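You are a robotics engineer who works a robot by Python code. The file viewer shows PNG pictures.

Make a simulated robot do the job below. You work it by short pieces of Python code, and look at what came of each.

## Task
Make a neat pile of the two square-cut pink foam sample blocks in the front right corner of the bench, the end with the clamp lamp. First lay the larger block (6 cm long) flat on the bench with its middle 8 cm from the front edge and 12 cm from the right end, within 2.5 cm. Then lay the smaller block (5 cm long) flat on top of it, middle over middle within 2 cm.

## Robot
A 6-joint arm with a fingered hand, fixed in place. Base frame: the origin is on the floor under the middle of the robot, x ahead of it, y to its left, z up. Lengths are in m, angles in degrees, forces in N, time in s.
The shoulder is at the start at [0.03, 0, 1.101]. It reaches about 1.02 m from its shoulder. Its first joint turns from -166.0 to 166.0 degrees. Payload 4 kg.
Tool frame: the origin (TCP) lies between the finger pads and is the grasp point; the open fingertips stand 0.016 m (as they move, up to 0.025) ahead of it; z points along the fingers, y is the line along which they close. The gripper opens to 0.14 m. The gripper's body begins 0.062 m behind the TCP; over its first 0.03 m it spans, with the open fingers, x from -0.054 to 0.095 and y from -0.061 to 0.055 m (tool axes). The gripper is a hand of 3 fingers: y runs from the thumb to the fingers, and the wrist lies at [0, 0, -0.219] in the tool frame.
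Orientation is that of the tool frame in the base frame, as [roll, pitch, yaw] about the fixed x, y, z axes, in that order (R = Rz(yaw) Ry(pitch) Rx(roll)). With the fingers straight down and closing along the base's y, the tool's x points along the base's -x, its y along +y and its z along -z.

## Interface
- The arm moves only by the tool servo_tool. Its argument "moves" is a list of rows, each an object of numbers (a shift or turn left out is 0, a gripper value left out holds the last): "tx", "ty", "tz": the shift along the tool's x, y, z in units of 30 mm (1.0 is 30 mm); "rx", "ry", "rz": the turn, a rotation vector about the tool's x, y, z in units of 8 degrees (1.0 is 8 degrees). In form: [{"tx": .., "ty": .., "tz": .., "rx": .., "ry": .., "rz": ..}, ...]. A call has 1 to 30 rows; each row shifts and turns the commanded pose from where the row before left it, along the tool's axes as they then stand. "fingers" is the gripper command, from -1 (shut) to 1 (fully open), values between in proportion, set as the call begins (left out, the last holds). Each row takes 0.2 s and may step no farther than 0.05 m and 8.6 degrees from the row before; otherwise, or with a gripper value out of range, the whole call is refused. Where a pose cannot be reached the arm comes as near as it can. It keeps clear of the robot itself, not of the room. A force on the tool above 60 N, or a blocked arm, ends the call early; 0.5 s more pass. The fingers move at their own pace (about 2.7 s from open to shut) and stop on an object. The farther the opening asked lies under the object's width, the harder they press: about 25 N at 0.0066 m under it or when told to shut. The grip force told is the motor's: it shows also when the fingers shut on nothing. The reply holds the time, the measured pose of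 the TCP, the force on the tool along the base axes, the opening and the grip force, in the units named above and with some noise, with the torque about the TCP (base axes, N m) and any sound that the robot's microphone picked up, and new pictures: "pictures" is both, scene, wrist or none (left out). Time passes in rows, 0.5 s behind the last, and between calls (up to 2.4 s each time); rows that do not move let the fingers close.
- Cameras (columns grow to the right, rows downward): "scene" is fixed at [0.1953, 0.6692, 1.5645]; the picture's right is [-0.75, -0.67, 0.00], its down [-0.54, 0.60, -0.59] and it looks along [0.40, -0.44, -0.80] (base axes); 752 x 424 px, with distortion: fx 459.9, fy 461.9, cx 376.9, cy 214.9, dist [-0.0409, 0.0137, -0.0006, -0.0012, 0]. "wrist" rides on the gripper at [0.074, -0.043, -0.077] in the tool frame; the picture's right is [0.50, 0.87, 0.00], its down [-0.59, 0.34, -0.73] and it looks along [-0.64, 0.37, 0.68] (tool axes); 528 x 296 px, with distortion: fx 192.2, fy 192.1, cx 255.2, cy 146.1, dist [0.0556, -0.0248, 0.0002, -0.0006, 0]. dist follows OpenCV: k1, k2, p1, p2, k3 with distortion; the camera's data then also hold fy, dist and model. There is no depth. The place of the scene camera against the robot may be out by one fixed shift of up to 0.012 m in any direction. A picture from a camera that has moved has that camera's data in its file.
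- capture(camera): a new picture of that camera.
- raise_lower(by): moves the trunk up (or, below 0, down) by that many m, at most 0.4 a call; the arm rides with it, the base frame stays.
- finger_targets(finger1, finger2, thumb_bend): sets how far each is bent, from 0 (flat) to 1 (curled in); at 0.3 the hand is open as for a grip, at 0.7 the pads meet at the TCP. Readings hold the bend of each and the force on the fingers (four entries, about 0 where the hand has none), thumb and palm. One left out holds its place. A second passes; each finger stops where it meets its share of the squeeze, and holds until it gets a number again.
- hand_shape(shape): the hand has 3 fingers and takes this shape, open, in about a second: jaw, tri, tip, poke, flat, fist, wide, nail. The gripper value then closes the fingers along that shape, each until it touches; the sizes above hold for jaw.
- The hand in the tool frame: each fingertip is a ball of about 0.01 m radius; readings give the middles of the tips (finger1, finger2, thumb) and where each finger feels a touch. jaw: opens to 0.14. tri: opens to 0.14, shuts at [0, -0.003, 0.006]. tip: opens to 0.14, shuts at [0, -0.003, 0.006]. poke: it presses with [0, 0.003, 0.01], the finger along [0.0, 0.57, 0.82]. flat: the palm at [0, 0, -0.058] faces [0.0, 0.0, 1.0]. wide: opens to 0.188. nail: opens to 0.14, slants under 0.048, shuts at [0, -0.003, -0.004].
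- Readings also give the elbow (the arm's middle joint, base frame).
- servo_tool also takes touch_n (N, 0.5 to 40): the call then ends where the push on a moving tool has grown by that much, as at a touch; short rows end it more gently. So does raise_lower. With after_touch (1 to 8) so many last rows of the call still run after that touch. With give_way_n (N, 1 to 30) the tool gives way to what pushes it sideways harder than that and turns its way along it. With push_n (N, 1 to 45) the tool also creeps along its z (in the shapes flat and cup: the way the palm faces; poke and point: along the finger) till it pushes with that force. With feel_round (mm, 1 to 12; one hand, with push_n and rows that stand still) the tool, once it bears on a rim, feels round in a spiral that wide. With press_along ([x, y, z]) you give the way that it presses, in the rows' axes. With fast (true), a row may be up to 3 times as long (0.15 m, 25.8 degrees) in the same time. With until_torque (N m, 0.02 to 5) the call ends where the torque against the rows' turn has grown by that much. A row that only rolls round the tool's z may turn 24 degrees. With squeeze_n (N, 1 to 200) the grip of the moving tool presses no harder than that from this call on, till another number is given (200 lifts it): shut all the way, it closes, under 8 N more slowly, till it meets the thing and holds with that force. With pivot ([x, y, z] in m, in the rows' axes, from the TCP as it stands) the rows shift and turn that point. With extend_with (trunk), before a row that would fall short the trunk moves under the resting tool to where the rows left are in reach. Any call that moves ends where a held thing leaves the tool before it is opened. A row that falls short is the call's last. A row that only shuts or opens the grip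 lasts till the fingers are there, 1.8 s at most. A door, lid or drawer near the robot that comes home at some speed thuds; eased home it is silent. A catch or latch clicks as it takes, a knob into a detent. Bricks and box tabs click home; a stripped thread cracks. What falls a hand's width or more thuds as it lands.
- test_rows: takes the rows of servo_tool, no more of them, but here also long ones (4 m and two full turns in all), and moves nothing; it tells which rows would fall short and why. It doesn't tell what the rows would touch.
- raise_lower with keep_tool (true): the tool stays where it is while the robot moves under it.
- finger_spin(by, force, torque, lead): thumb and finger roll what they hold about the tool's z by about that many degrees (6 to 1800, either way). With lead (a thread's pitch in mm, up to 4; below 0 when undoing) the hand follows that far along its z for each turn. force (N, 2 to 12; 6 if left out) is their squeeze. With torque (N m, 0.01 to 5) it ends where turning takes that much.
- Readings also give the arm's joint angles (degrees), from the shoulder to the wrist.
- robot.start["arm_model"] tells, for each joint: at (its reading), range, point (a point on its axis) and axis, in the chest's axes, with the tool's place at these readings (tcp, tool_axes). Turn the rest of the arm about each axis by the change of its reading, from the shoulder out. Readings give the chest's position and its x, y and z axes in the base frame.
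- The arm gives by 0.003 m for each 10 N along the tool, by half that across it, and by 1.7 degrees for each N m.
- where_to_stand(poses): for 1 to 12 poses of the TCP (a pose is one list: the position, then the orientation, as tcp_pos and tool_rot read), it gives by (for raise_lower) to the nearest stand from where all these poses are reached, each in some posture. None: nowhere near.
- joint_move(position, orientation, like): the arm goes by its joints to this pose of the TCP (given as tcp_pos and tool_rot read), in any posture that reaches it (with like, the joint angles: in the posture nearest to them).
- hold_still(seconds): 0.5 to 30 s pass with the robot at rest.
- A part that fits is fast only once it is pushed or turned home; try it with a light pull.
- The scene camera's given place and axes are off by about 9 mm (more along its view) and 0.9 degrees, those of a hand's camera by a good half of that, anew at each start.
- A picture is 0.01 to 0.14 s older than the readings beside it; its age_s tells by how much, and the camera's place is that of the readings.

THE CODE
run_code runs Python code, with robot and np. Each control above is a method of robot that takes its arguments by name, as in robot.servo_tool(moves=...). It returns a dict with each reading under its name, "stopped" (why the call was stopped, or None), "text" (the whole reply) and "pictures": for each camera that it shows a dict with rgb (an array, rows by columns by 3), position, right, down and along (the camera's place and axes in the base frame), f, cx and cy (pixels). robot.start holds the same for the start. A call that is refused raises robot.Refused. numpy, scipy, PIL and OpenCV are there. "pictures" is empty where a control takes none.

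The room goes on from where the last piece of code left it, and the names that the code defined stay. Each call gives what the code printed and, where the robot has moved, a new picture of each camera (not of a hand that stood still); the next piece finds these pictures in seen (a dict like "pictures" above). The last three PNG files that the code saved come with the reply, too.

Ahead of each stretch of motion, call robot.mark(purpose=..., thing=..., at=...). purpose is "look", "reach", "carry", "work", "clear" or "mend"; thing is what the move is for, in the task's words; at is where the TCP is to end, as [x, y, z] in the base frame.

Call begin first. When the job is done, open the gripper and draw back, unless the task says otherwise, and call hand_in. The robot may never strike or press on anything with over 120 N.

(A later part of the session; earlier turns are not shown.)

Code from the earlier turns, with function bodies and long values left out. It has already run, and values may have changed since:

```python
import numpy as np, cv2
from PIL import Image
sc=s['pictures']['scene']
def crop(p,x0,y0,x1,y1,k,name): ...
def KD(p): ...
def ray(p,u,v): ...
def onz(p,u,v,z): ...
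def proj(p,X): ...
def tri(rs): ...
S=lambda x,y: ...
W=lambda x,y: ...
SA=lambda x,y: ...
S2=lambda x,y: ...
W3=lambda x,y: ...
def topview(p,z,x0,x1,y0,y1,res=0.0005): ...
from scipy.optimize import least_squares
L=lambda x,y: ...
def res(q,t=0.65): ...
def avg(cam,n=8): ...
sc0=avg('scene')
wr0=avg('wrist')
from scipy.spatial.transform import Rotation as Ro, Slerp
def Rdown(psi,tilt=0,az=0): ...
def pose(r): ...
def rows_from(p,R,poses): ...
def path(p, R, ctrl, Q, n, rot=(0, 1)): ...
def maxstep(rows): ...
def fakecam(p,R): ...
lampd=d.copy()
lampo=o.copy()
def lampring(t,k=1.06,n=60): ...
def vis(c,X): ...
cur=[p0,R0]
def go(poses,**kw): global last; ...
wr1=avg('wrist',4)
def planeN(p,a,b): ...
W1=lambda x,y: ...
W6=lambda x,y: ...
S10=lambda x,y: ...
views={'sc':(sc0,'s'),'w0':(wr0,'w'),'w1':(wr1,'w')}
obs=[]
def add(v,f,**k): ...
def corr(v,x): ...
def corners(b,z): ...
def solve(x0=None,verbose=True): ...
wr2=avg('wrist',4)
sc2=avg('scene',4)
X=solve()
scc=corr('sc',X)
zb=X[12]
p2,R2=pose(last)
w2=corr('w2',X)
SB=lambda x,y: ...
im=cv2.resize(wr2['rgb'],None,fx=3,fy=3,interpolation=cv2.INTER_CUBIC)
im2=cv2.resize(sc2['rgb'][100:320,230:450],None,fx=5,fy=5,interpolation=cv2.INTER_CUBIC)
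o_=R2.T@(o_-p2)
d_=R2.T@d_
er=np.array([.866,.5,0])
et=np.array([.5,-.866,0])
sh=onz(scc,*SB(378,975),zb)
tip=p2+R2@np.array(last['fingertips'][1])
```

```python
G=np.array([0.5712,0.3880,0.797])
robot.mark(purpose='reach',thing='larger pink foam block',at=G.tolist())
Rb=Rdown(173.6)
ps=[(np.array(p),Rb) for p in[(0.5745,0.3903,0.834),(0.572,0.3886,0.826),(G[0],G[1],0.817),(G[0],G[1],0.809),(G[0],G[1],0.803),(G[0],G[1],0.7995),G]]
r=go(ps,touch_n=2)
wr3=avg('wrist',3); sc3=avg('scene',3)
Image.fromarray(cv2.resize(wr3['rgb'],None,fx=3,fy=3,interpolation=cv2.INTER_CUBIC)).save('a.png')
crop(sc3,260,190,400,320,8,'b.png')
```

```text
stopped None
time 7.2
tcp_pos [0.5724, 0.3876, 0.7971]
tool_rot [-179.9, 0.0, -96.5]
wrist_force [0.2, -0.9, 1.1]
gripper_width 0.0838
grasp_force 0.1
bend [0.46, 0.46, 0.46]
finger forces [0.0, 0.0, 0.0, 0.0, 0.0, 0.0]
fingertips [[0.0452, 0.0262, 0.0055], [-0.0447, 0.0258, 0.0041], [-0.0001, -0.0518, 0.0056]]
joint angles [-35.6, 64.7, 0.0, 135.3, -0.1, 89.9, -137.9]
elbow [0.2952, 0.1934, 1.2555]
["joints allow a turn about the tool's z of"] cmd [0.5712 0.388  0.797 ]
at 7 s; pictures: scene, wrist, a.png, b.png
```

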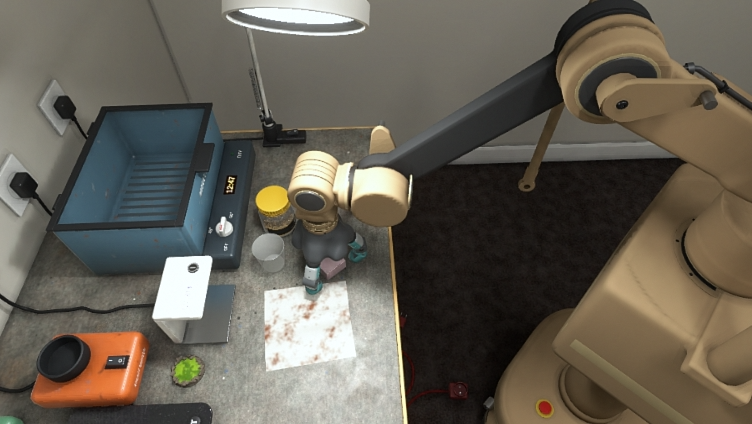

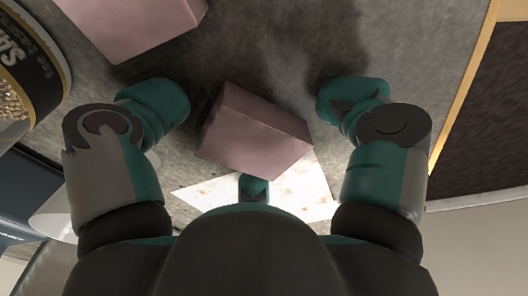

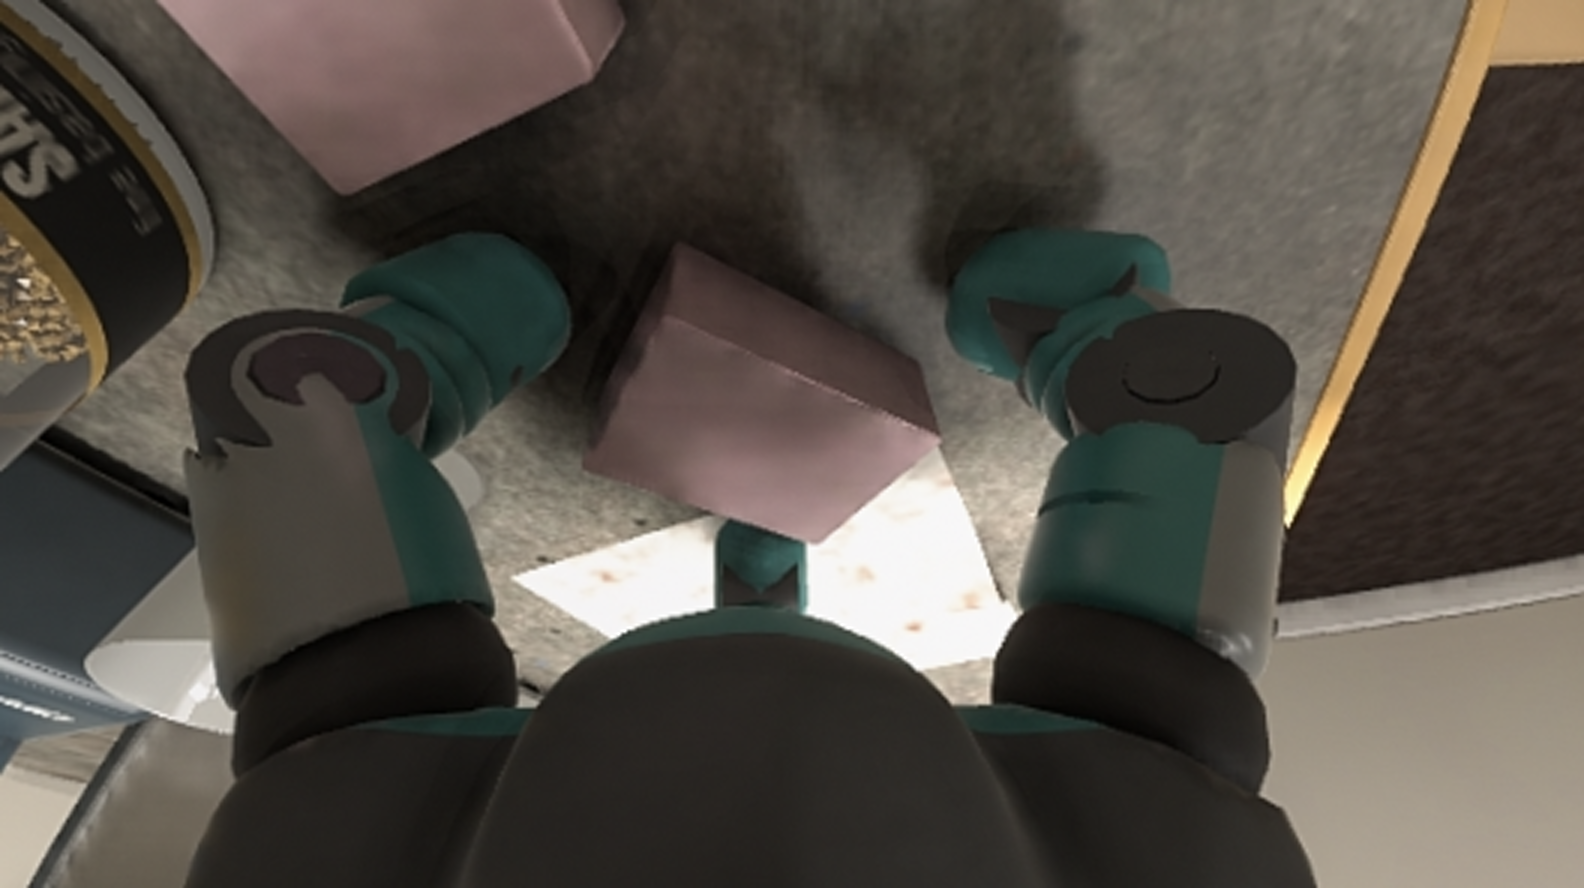

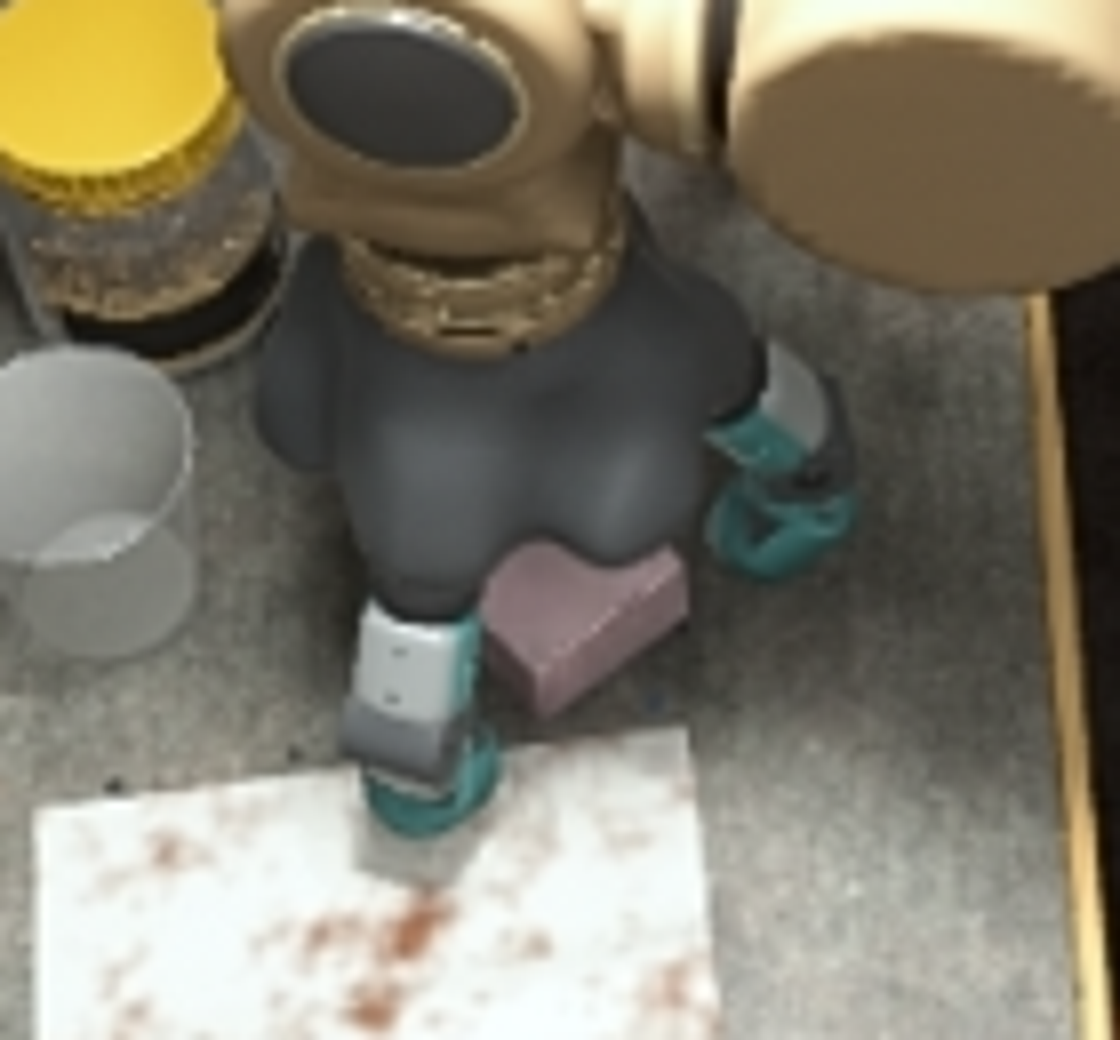

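```python
views['w3']=(wr3,'w')
add('w3',W3,bA=(664,315),bB=(582,466),bC=(817,545),bD=(942,437),bAb=(678,241),bDb=(921,364),s4=(343,197),s3=(594,76),s3b=(627,20),k_d3=(641,522),k_p2=(511,578))
X=solve(); scc=corr('sc',X); zb=X[12]
p3,R3=pose(last)
print('block top centre in tool',R3.T@(np.r_[X[13:15],X[12]+X[18]]-p3))
print(last['text'])
```

```text
scene [0.0012 0.0025 0.0213] [-0.1698  0.2447 -0.3635] wrist [ 0.005   0.0039 -0.0083] [ 0.1189 -0.0299 -0.0922]
z 0.7810583433304842 0.0012160317298196069
big [ 0.569   0.3875 -0.1093  0.0592  0.0444  0.0235] -6.264620193426962 [0.0009 0.0007]
small [ 0.6443  0.3294 -0.7737  0.0492  0.0396  0.0242] -44.33247327259884 [0.0012 0.0009]
rms 0.42509964793189614 [('w2', 'bA', array([-0.7, -1. ])), ('w2', 'bAb', array([-1.2, -1. ])), ('w2', 's4', array([-2. , -1.2])), ('w1', 'k_p2', array([0.5, 1. ])), ('w3', 'bD', array([-0.5,  0.9])), ('w3', 's4', array([1. , 0.2]))]
block top centre in tool [ 0.0005  0.0034 -0.0075]
time: 7.2
tcp_pos: [0.5724, 0.3876, 0.7971]
tool_rot: [-179.9, 0.0, -96.5]
wrist_force: [0.2, -0.9, 1.1]
torque: [0.07, 0.05, 0.03]
gripper_width: 0.0838
grasp_force: 0.1
shape: jaw
bend: [0.46, 0.46, 0.46]
finger forces: [0.0, 0.0, 0.0, 0.0, 0.0, 0.0]
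fingertips: [[0.0452, 0.0262, 0.0055], [-0.0447, 0.0258, 0.0041], [-0.0001, -0.0518, 0.0056]]
joint angles: [-35.6, 64.7, 0.0, 135.3, -0.1, 89.9, -137.9]
elbow: [0.2952, 0.1934, 1.2555]
joints allow a turn about the tool's z of: [310.0, -30.0]
trunk travel left (down, up): [-0.1, 0.49]
chest position: [0.0003, 0.0013, 1.1009]
chest axes: [[1.0, 0.0, -0.0002], [0.0, 1.0, -0.0002], [0.0002, 0.0002, 1.0]]
at 7 s; pictures: none, as the robot has not moved
```

```python
G=np.array([0.5700,0.3880,0.7978])
robot.mark(purpose='reach',thing='larger pink foam block',at=G.tolist())
r=go([(G,Rb)]*5,fingers=-1,squeeze_n=6)
print(r['text'])
wr4=avg('wrist',3); sc4=avg('scene',3)
Image.fromarray(cv2.resize(wr4['rgb'],None,fx=3,fy=3,interpolation=cv2.INTER_CUBIC)).save('a.png')
crop(sc4,260,190,400,320,8,'b.png')
```

```text
stopped None
time 8.6
tcp_pos [0.5706, 0.388, 0.7986]
tool_rot [-179.8, 0.0, -96.5]
wrist_force [-0.2, -0.4, -0.2]
gripper_width 0.0559
grasp_force 0.1
bend [0.54, 0.54, 0.54]
finger forces [0.0, 0.0, 0.0, 0.1, 0.1, 0.0]
fingertips [[0.0325, 0.0188, 0.0056], [-0.0341, 0.0192, 0.0064], [0.0002, -0.036, 0.0047]]
joint angles [-35.7, 64.5, 0.0, 135.4, -0.1, 89.9, -137.8]
elbow [0.2976, 0.1928, 1.2572]
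['mean force', "joints allow a turn about the tool's z of"] cmd [0.57   0.388  0.7978]
time: 8.6
tcp_pos: [0.5706, 0.388, 0.7986]
tool_rot: [-179.8, 0.0, -96.5]
wrist_force: [-0.2, -0.4, -0.2]
mean force: [-0.13, 0.01, -0.16]
torque: [0.02, -0.01, -0.02]
gripper_width: 0.0559
grasp_force: 0.1
shape: jaw
bend: [0.54, 0.54, 0.54]
finger forces: [0.0, 0.0, 0.0, 0.1, 0.1, 0.0]
fingertips: [[0.0325, 0.0188, 0.0056], [-0.0341, 0.0192, 0.0064], [0.0002, -0.036, 0.0047]]
joint angles: [-35.7, 64.5, 0.0, 135.4, -0.1, 89.9, -137.8]
elbow: [0.2976, 0.1928, 1.2572]
joints allow a turn about the tool's z of: [310.0, -30.0]
trunk travel left (down, up): [-0.1, 0.49]
chest position: [0.0004, 0.0014, 1.1009]
chest axes: [[1.0, 0.0, -0.0003], [0.0, 1.0, -0.0002], [0.0003, 0.0002, 1.0]]
at 9 s; pictures: scene, wrist, a.png, b.png
```

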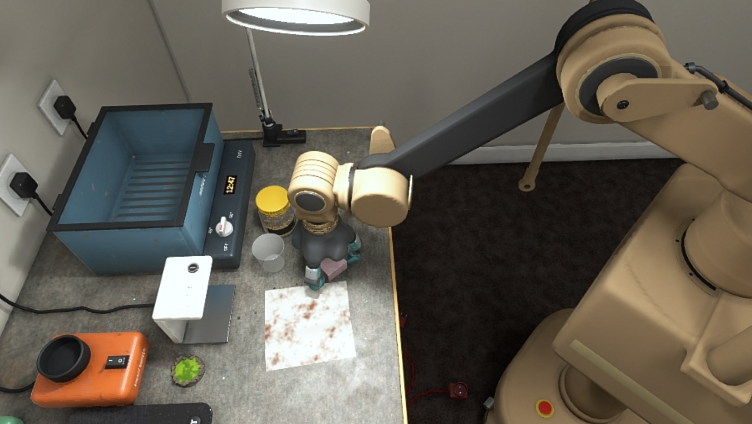

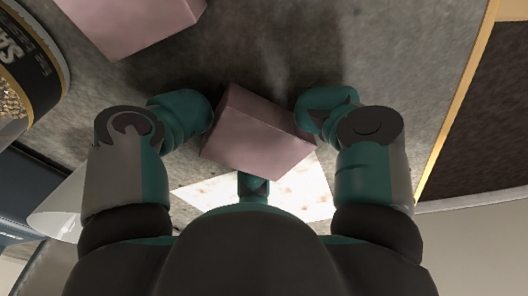

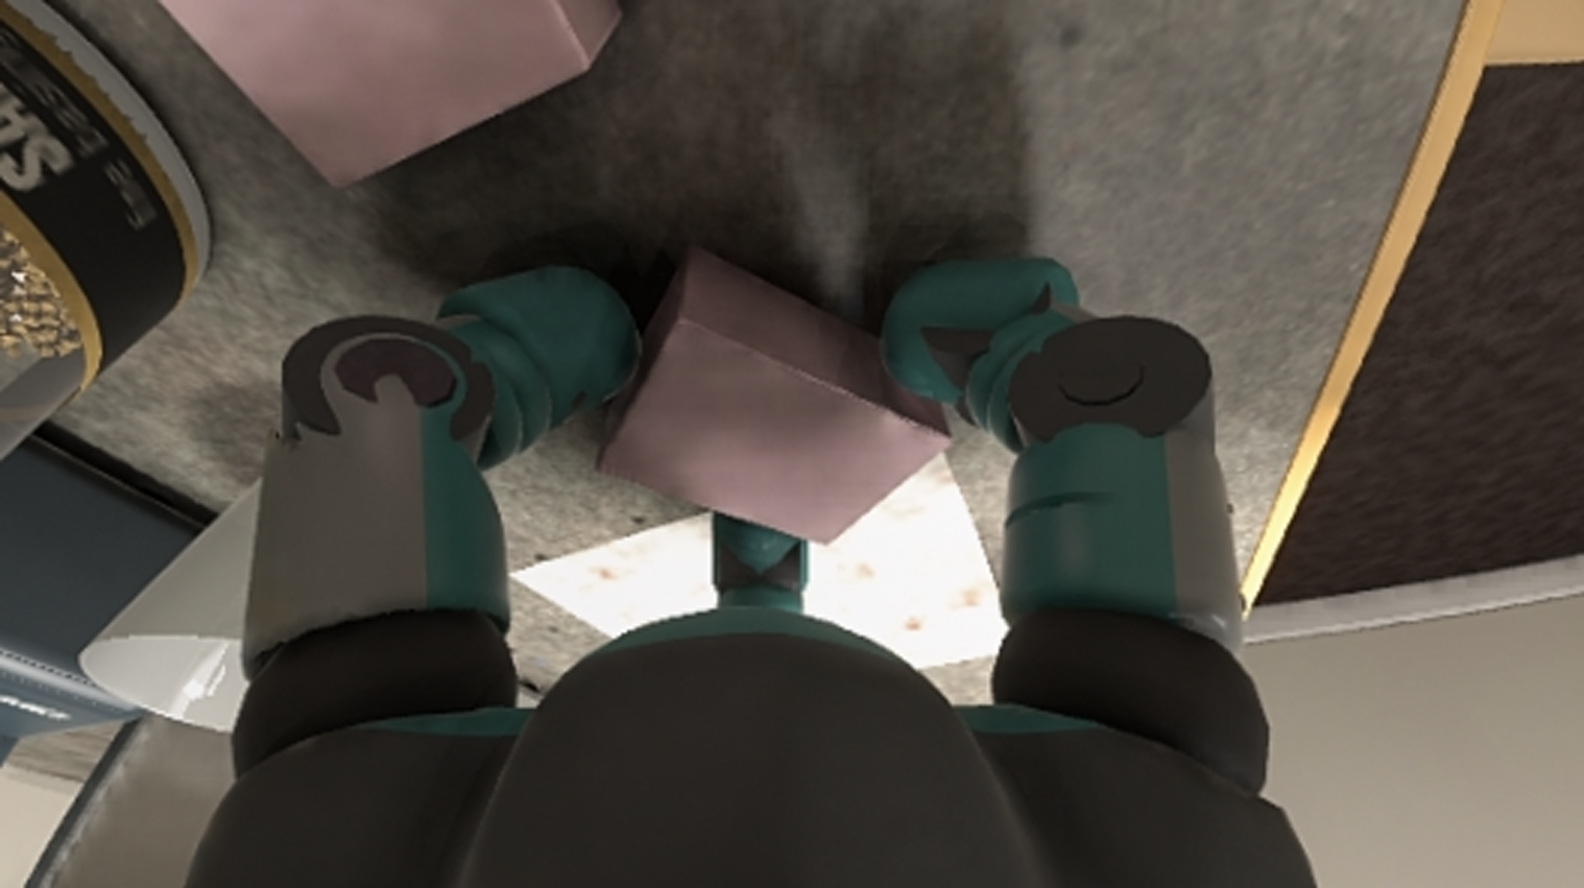

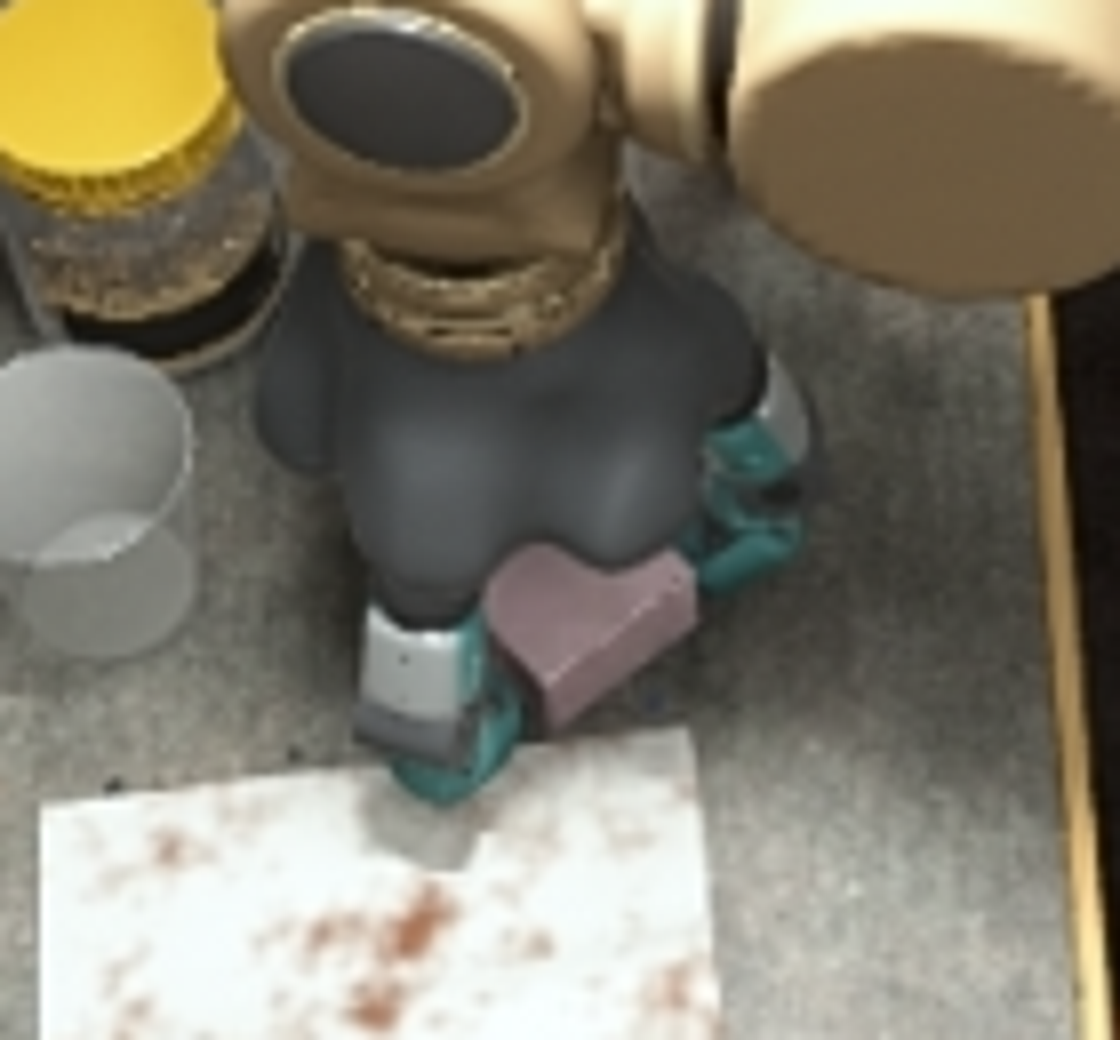

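```python
r=go([(G,Rb)]*2)
print(r['text'])
wr4=avg('wrist',3); sc4=avg('scene',3)
Image.fromarray(cv2.resize(wr4['rgb'],None,fx=3,fy=3,interpolation=cv2.INTER_CUBIC)).save('a.png')
crop(sc4,260,190,400,320,8,'b.png')
```

```text
stopped None
time 9.1
tcp_pos [0.5706, 0.388, 0.7987]
tool_rot [-179.8, 0.0, -96.5]
wrist_force [0.3, -1.0, -1.1]
gripper_width 0.0517
grasp_force 6.0
bend [0.56, 0.55, 0.55]
finger forces [3.5, 3.4, 0.0, 0.0, 2.5, 0.1]
fingertips [[0.0305, 0.0183, 0.0052], [-0.0311, 0.0185, 0.0048], [-0.0004, -0.0351, 0.0053]]
joint angles [-35.7, 64.5, 0.0, 135.4, -0.1, 89.9, -137.8]
elbow [0.2976, 0.1928, 1.2572]
['mean force', 'touch', "joints allow a turn about the tool's z of"] cmd [0.57   0.388  0.7978]
time: 9.1
tcp_pos: [0.5706, 0.388, 0.7987]
tool_rot: [-179.8, 0.0, -96.5]
wrist_force: [0.3, -1.0, -1.1]
mean force: [0.21, -0.02, 0.29]
torque: [0.01, 0.01, 0.02]
gripper_width: 0.0517
grasp_force: 6.0
shape: jaw
bend: [0.56, 0.55, 0.55]
finger forces: [3.5, 3.4, 0.0, 0.0, 2.5, 0.1]
fingertips: [[0.0305, 0.0183, 0.0052], [-0.0311, 0.0185, 0.0048], [-0.0004, -0.0351, 0.0053]]
touch: [[0.0223, 0.0181, 0.005], [-0.0232, 0.018, 0.0053], [0.0, -0.0261, 0.0047]]
joint angles: [-35.7, 64.5, 0.0, 135.4, -0.1, 89.9, -137.8]
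elbow: [0.2976, 0.1928, 1.2572]
joints allow a turn about the tool's z of: [310.0, -30.0]
trunk travel left (down, up): [-0.1, 0.49]
chest position: [0.0004, 0.0014, 1.1009]
chest axes: [[1.0, 0.0, -0.0003], [0.0, 1.0, -0.0003], [0.0003, 0.0003, 1.0]]
at 9 s; pictures: scene, wrist, a.png, b.png
```

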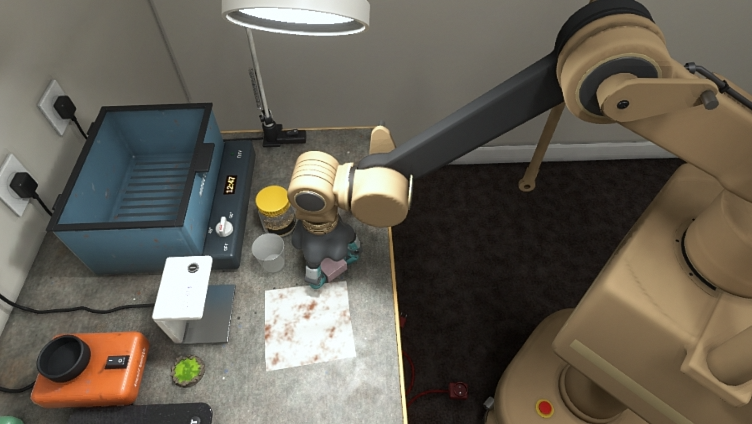

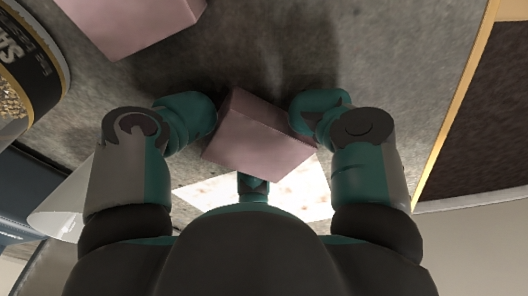

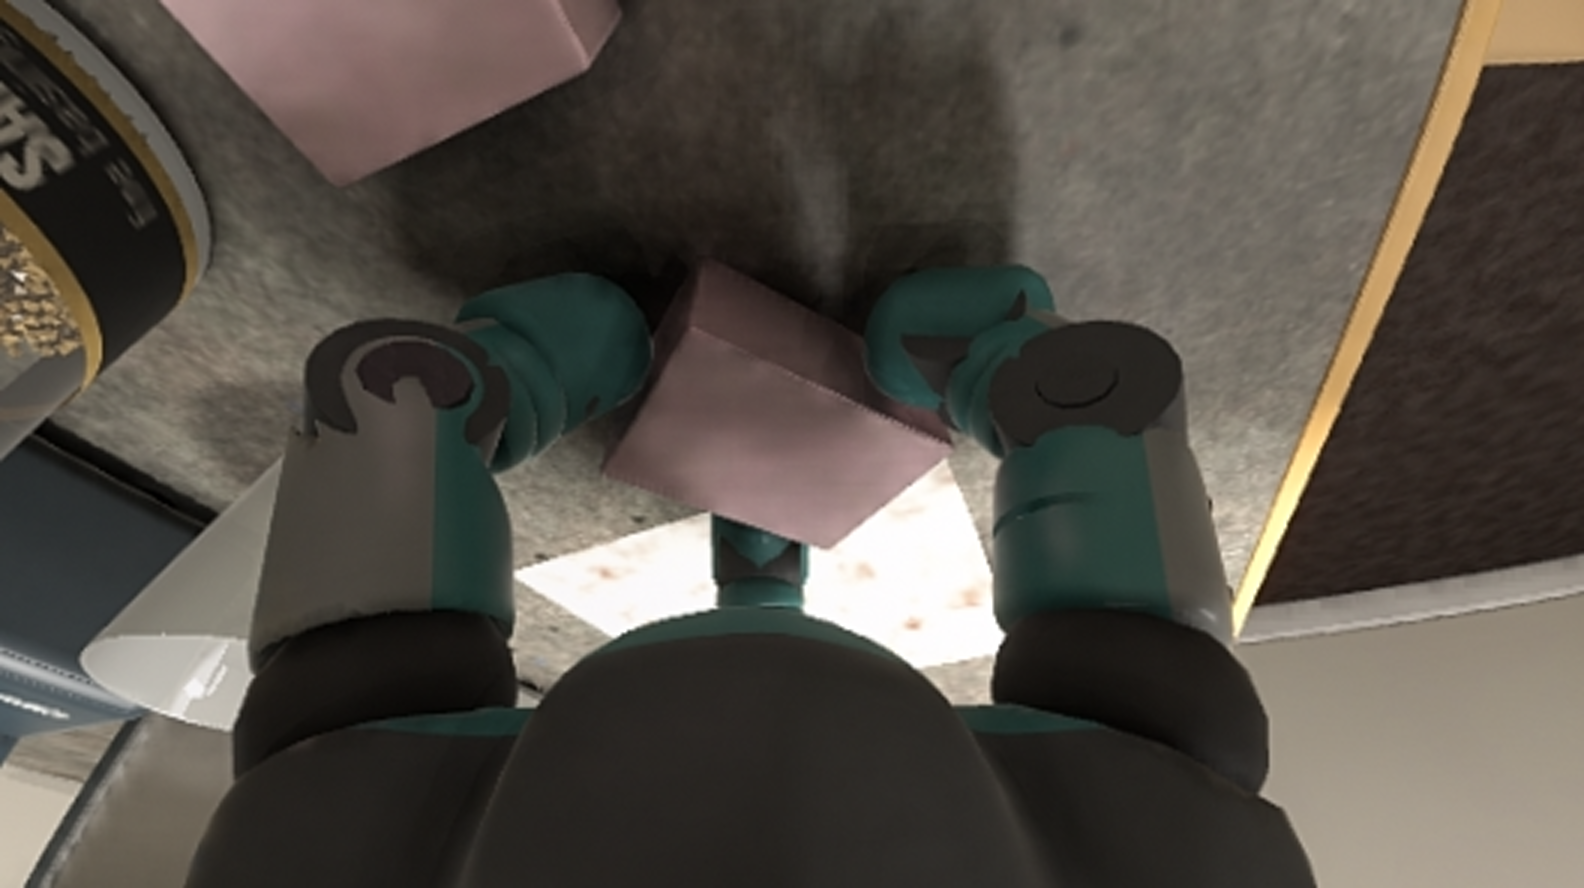

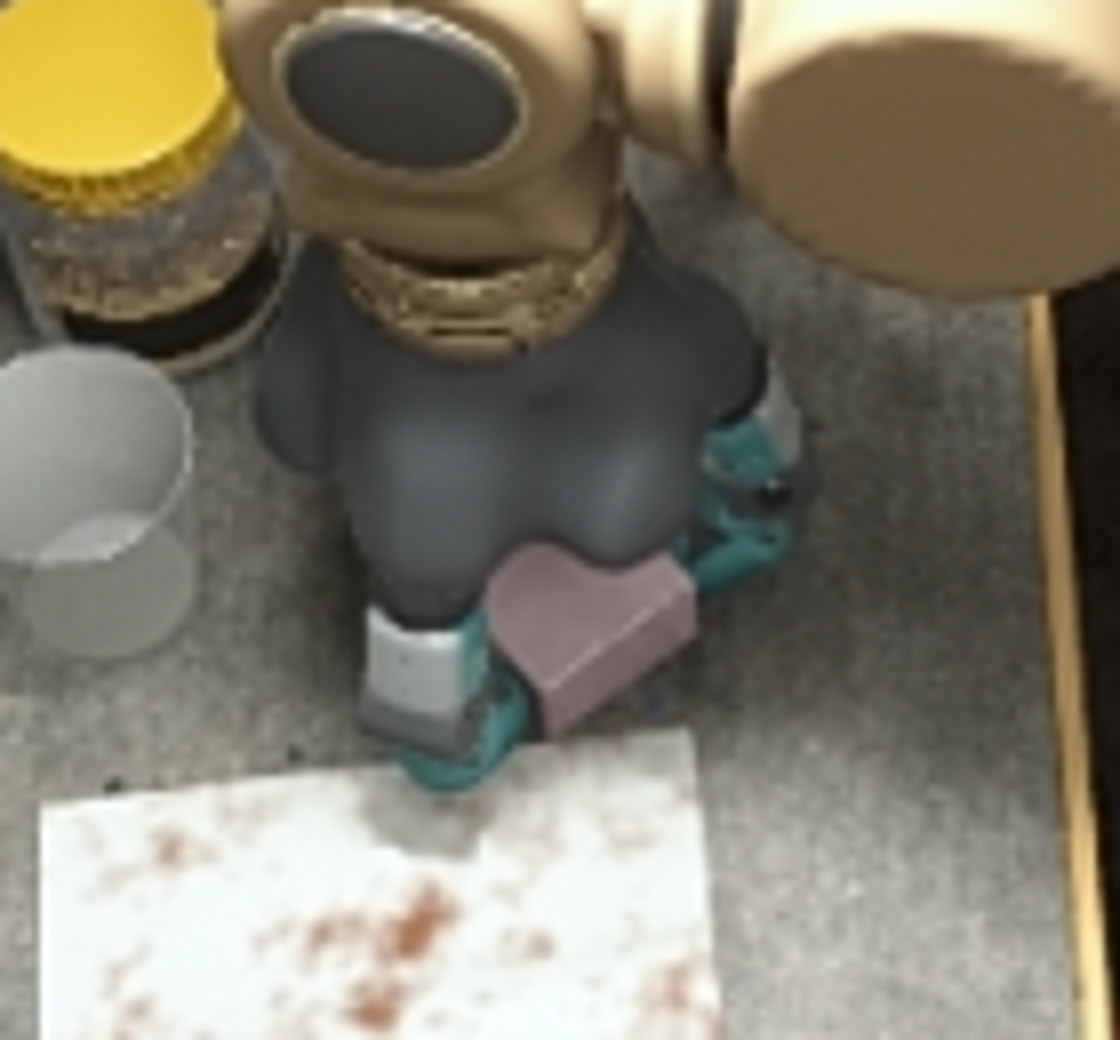

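```python
from scipy.ndimage import map_coordinates
img=sc0['rgb'].astype(float); yel=img[...,0]-img[...,2]
def outer_edge(profile,coords):
    i=np.argmax(profile); base=np.median(profile[-8:]); h=(profile[i]+base)/2
    j=i
    while j<len(profile)-1 and profile[j]>h:j+=1
    return coords[j-1]+(coords[j]-coords[j-1])*(profile[j-1]-h)/(profile[j-1]-profile[j])
lum=img[...,0]
fr=[];en=[]
for v in range(172,420,6):
    u0=382+(v-127)*(407-382)/(422-127); us=np.arange(u0-4,u0+6,0.25); fr.append((outer_edge(map_coordinates(lum,[np.full_like(us,v),us],order=1),us),v))
for u in list(range(312,378,4))+list(range(226,258,4)):
    v0=126.5+(382-u)*5/160; vs=np.arange(v0+3,v0-7,-0.25); en.append((u,outer_edge(map_coordinates(lum,[vs,np.full_like(vs,u)],order=1),vs)))
def bench(scc,zb):
    F=np.array([onz(scc,*p,zb)[:2] for p in fr]);E=np.array([onz(scc,*p,zb)[:2] for p in en])
    def line(P):
        c=P.mean(0);d=np.linalg.svd(P-c)[2][0];return c,d
    (c1,d1),(c2,d2)=line(F),line(E); d1*=np.sign(d1[1]); d2*=np.sign(d2[0])
    s=np.linalg.solve(np.c_[d1,-d2],c2-c1); return c1+s[0]*d1,d1,d2
cor,dl,db=bench(scc,zb); print(cor,np.degrees(np.arctan2(dl[1],dl[0])),np.degrees(np.arctan2(db[1],db[0])),zb)
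goal=cor+0.12*dl+0.08*db; print('goal',goal, proj(scc,np.r_[goal,zb]))
```

```text
[0.7426 0.0319] 134.93939898422403 44.934382725624765 0.7810583433304842
goal [0.7145 0.1733] [[349.7642 163.3816]]
at 9 s; pictures: none, as the robot has not moved
```

```python
Rg=Rdown(135.0)
Pg=np.r_[goal,0.7978]-Rg@np.array([-0.0005,0.004,0])
robot.mark(purpose='carry',thing='larger pink foam block',at=Pg.tolist())
ps=[(G+[0,0,0.006],Rb),(G+[-0.001,-0.001,0.018],Rb)]
ps+=path(ps[-1][0],Rb,[(0.565,0.38,0.87),(0.59,0.26,0.855),(Pg[0]-0.005,Pg[1]+0.005,0.855),(Pg[0],Pg[1],0.812)],Rg,14,rot=(0.12,0.9))
print(np.array([p for p,_ in ps]))
r=go(ps)
print(r.get('touch'))
wr5=avg('wrist',3); sc5=avg('scene',3)
Image.fromarray(cv2.resize(wr5['rgb'],None,fx=3,fy=3,interpolation=cv2.INTER_CUBIC)).save('a.png')
crop(sc5,240,0,460,260,4,'b.png')
```

```text
[[0.57   0.388  0.8038]
 [0.569  0.387  0.8158]
 [0.5687 0.3837 0.8262]
 [0.5704 0.3732 0.8376]
 [0.5754 0.3563 0.8459]
 [0.5836 0.3357 0.8509]
 [0.5946 0.3134 0.8535]
 [0.6079 0.2905 0.8542]
 [0.6232 0.2678 0.8534]
 [0.6398 0.2461 0.8514]
 [0.6569 0.2261 0.8483]
 [0.6739 0.2082 0.844 ]
 [0.6898 0.1931 0.8384]
 [0.7034 0.1811 0.8311]
 [0.7132 0.1732 0.8218]
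 [0.7169 0.1701 0.812 ]]
stopped None
time 12.8
tcp_pos [0.7163, 0.1694, 0.8117]
tool_rot [179.8, -0.1, -135.0]
wrist_force [0.2, -0.3, 0.4]
gripper_width 0.0517
grasp_force 5.9
bend [0.56, 0.56, 0.55]
finger forces [4.5, 4.4, 0.0, 0.0, 3.4, 0.0]
fingertips [[0.0304, 0.0178, 0.0054], [-0.0311, 0.0185, 0.0048], [-0.0004, -0.0351, 0.0053]]
joint angles [-13.9, 68.6, 0.0, 127.0, 0.1, 90.0, -121.1]
elbow [0.3596, 0.0832, 1.2346]
['touch', "joints allow a turn about the tool's z of"] cmd [0.7169 0.1701 0.812 ]
[[0.0217, 0.0177, 0.0048], [-0.0228, 0.0186, 0.005], [-0.0003, -0.0269, 0.0054]]
at 13 s; pictures: scene, wrist, a.png, b.png
```

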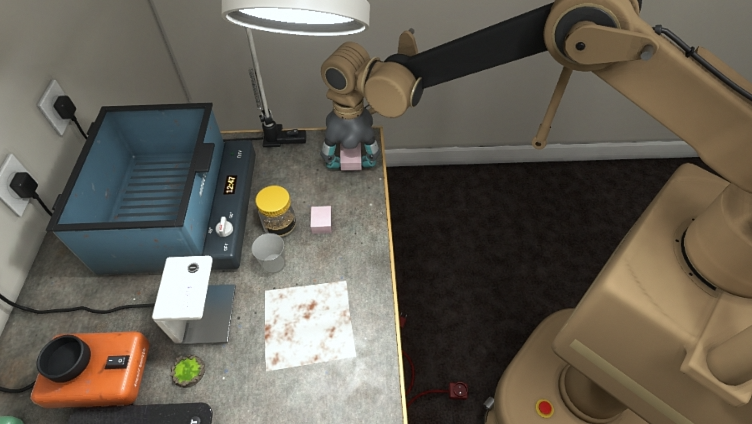

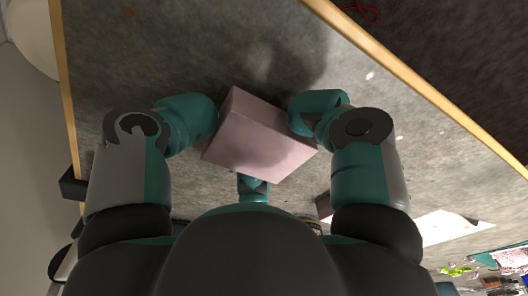

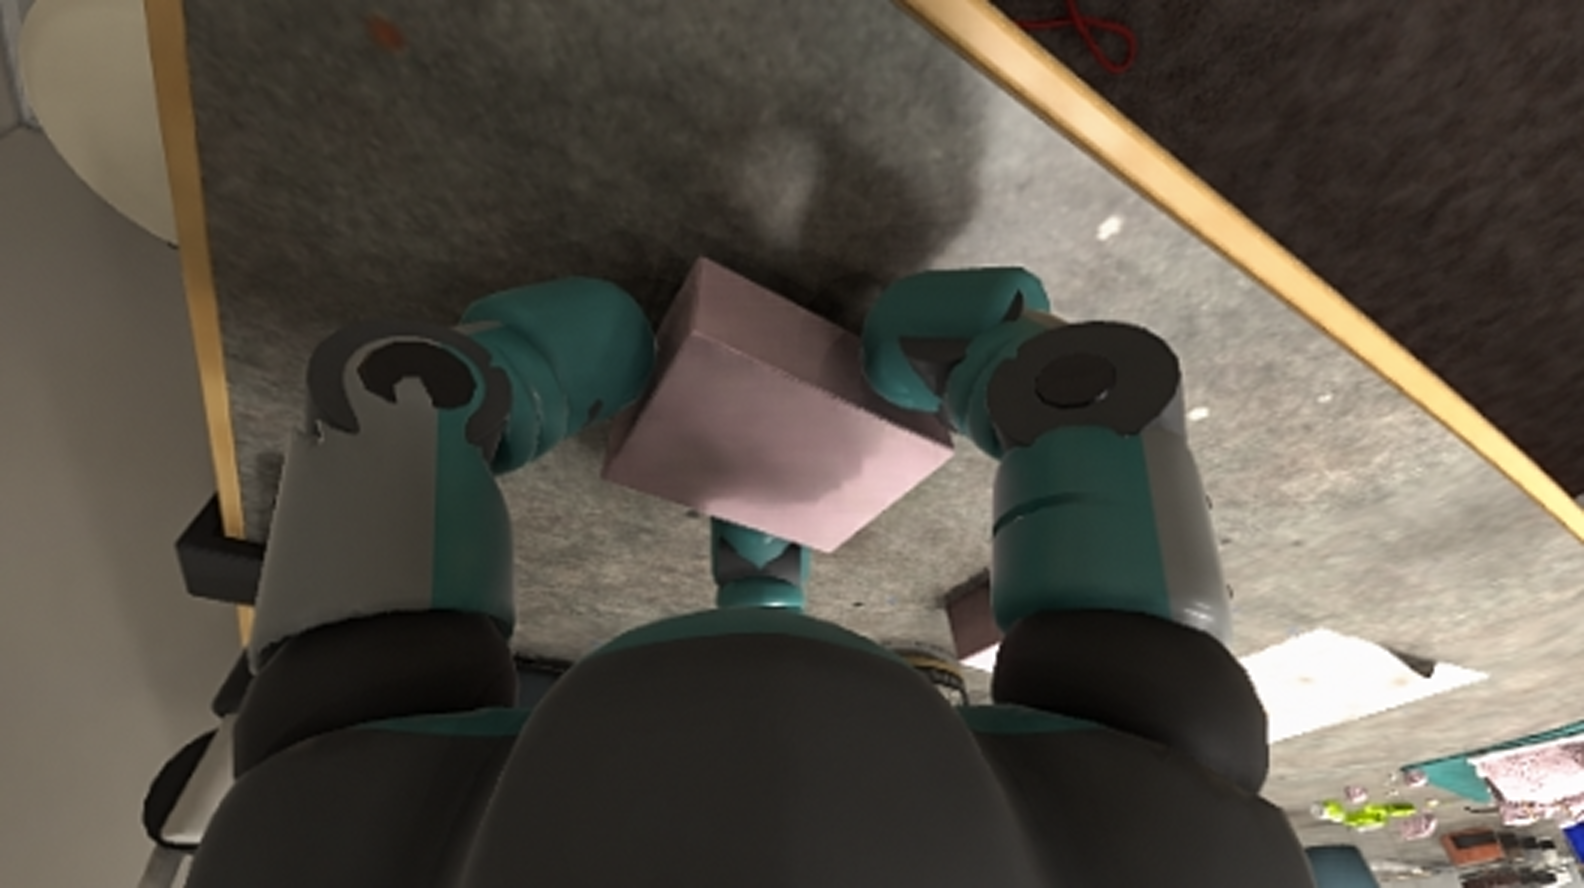

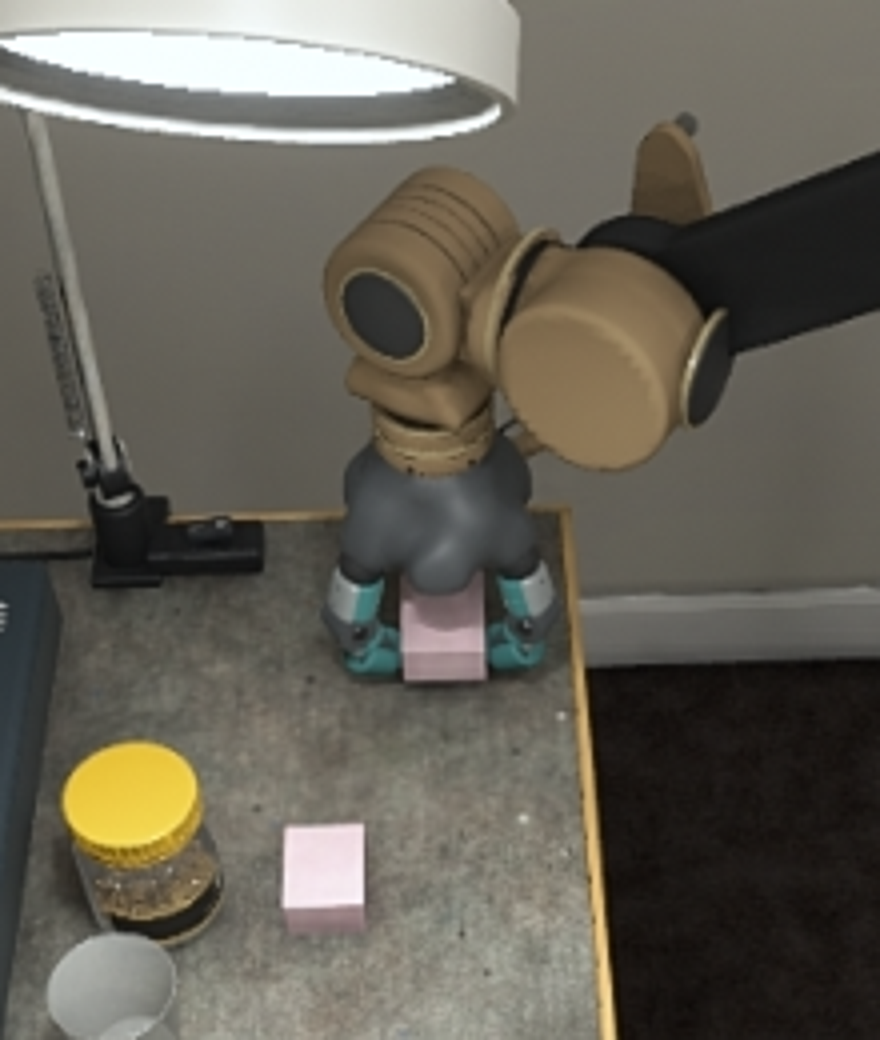

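```python
views['w5']=(wr5,'w'); w5=corr('w5',X); p5,R5=pose(last)
def bf(P): return np.array([(P[:2]-cor)@dl,(P[:2]-cor)@db])
for uv in[(146,10),(190,340),(222,530)]: print('end',bf(onz(w5,*W3(*uv),zb)))
for uv in[(990,4),(1280,243),(1580,507)]: print('front',bf(onz(w5,*W3(*uv),zb)))
ztop=zb+X[18]+(p5[2]-0.7987)
C=np.array([onz(w5,*W3(*uv),ztop) for uv in[(693,330),(603,479),(831,553),(954,450)]])
print([bf(c) for c in C],bf(C.mean(0)))
print('specks',bf(onz(w5,*W3(1110,227),zb)),bf(onz(scc,*SA(801,395),zb)),bf(onz(w5,*W3(1198,413),zb)),bf(onz(scc,*SA(754,523),zb)))
```

```text
end [0.0012 0.0698]
end [0.0003 0.1475]
end [0.0005 0.2415]
front [0.1189 0.0005]
front [ 0.2033 -0.0001]
front [ 0.3928 -0.0004]
[array([0.0954, 0.0566]), array([0.0952, 0.1029]), array([0.1558, 0.1028]), array([0.1549, 0.0572])] [0.1253 0.0799]
specks [0.169  0.0152] [0.1676 0.0152] [0.2377 0.0385] [0.2372 0.0389]
at 13 s; pictures: none, as the robot has not moved
```

```python
Pg=np.r_[cur[0][:2]-0.003*dl,0.7965]
robot.mark(purpose='carry',thing='larger pink foam block',at=Pg.tolist())
ps=[(np.r_[Pg[:2],z],Rg) for z in(0.807,0.803,0.8005,0.7985,0.7972,0.7962)]
r=go(ps,touch_n=2.5)
print(r['text'])
```

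```text
stopped stopped in row 6: the force on the tool changed by as much as was asked; the commanded pose now lies on the row's line, as far along as the tool got
time 14.7
tcp_pos [0.7203, 0.1674, 0.7978]
tool_rot [179.8, -0.1, -135.0]
wrist_force [0.0, -0.3, 1.3]
gripper_width 0.0513
grasp_force 6.3
bend [0.56, 0.56, 0.55]
finger forces [5.1, 4.6, 0.0, 0.1, 3.8, 0.0]
fingertips [[0.0304, 0.0178, 0.0054], [-0.0311, 0.0185, 0.0048], [-0.0004, -0.0351, 0.0053]]
joint angles [-13.7, 70.6, 0.0, 127.6, 0.1, 90.0, -121.3]
elbow [0.3616, 0.0791, 1.2229]
['touch', "joints allow a turn about the tool's z of", 'stopped in row 6'] cmd [0.7203 0.1674 0.7978]
time: 14.7
tcp_pos: [0.7203, 0.1674, 0.7978]
tool_rot: [179.8, -0.1, -135.0]
wrist_force: [0.0, -0.3, 1.3]
torque: [-0.01, 0.02, 0.02]
gripper_width: 0.0513
grasp_force: 6.3
shape: jaw
bend: [0.56, 0.56, 0.55]
finger forces: [5.1, 4.6, 0.0, 0.1, 3.8, 0.0]
fingertips: [[0.0304, 0.0178, 0.0054], [-0.0311, 0.0185, 0.0048], [-0.0004, -0.0351, 0.0053]]
touch: [[0.0215, 0.0168, 0.0048], [-0.0231, 0.0173, 0.0046], [-0.0007, -0.0261, 0.0051]]
joint angles: [-13.7, 70.6, 0.0, 127.6, 0.1, 90.0, -121.3]
elbow: [0.3616, 0.0791, 1.2229]
joints allow a turn about the tool's z of: [290.0, -50.0]
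trunk travel left (down, up): [-0.1, 0.49]
chest position: [0.0003, 0.0012, 1.1009]
chest axes: [[1.0, 0.0, -0.0002], [0.0, 1.0, -0.0001], [0.0002, 0.0001, 1.0]]
stopped in row 6: the force on the tool changed by as much as was asked; the commanded pose now lies on the row's line, as far along as the tool got
at 15 s; pictures: scene, wrist
```

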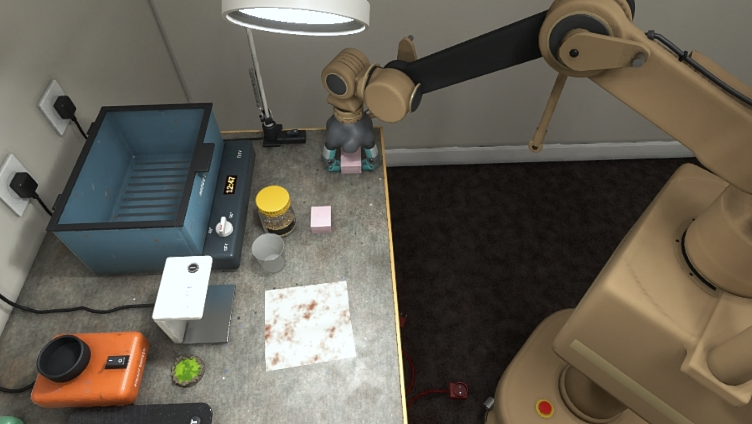

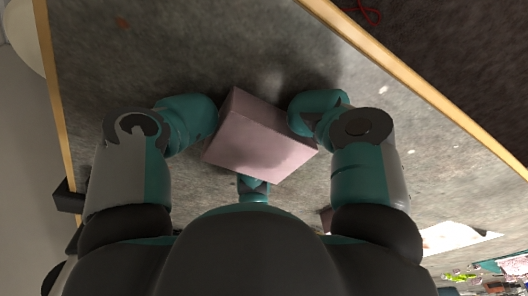

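```python
crop(sc0,245,175,345,245,12,'a.png'); crop(wr1,185,80,255,155,12,'b.png')
w1=corr('w1',X)
def lidpts(p,box):
    x0,y0,x1,y1=box; k=8; im=cv2.resize(p['rgb'][y0:y1,x0:x1],None,fx=k,fy=k,interpolation=cv2.INTER_CUBIC).astype(int)
    return im
# lid top: hand-picked rim points
ptsS=[SA(*q) for q in[(178,497),(200,452),(265,427),(325,447),(348,492),(325,540),(262,561),(202,543)]]
cS=SA(263,494); cW=W3(641,398)
Lc,e=tri([ray(scc,*cS),ray(w1,*cW)]); print(Lc,e)
Pp=np.array([onz(scc,*q,Lc[2]) for q in ptsS]); print(Pp.mean(0),np.linalg.norm(Pp-Pp.mean(0),axis=1))
print('base',onz(scc,*SA(308,622),zb),'small',X[19:25],bf(Lc),bf(X[19:21]))
for nm,w,uvs in[('w2',corr('w2',X),[(360,110),(352,60),(345,170)]),('w3',corr('w3',X),[(216,240),(200,180),(140,80),(200,300)])]:
    print(nm,[np.linalg.norm(onz(w,*W3(*q),zb+0.003)[:2]-Lc[:2]).round(4) for q in uvs])
```

```text
[0.7053 0.3891 0.8633] [np.float64(0.0007432848555004827), np.float64(0.0007432848555006629)]
[0.706  0.3886 0.8633] [0.0321 0.0338 0.0332 0.031  0.032  0.0338 0.0316 0.0304]
base [0.7026 0.3866 0.7811] small [ 0.6443  0.3294 -0.7737  0.0492  0.0396  0.0242] [0.2792 0.2259] [0.28   0.1406]
w2 [np.float64(0.0338), np.float64(0.0347), np.float64(0.0333)]
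w3 [np.float64(0.0329), np.float64(0.0332), np.float64(0.0348), np.float64(0.0344)]
at 15 s; pictures: a.png, b.png
```

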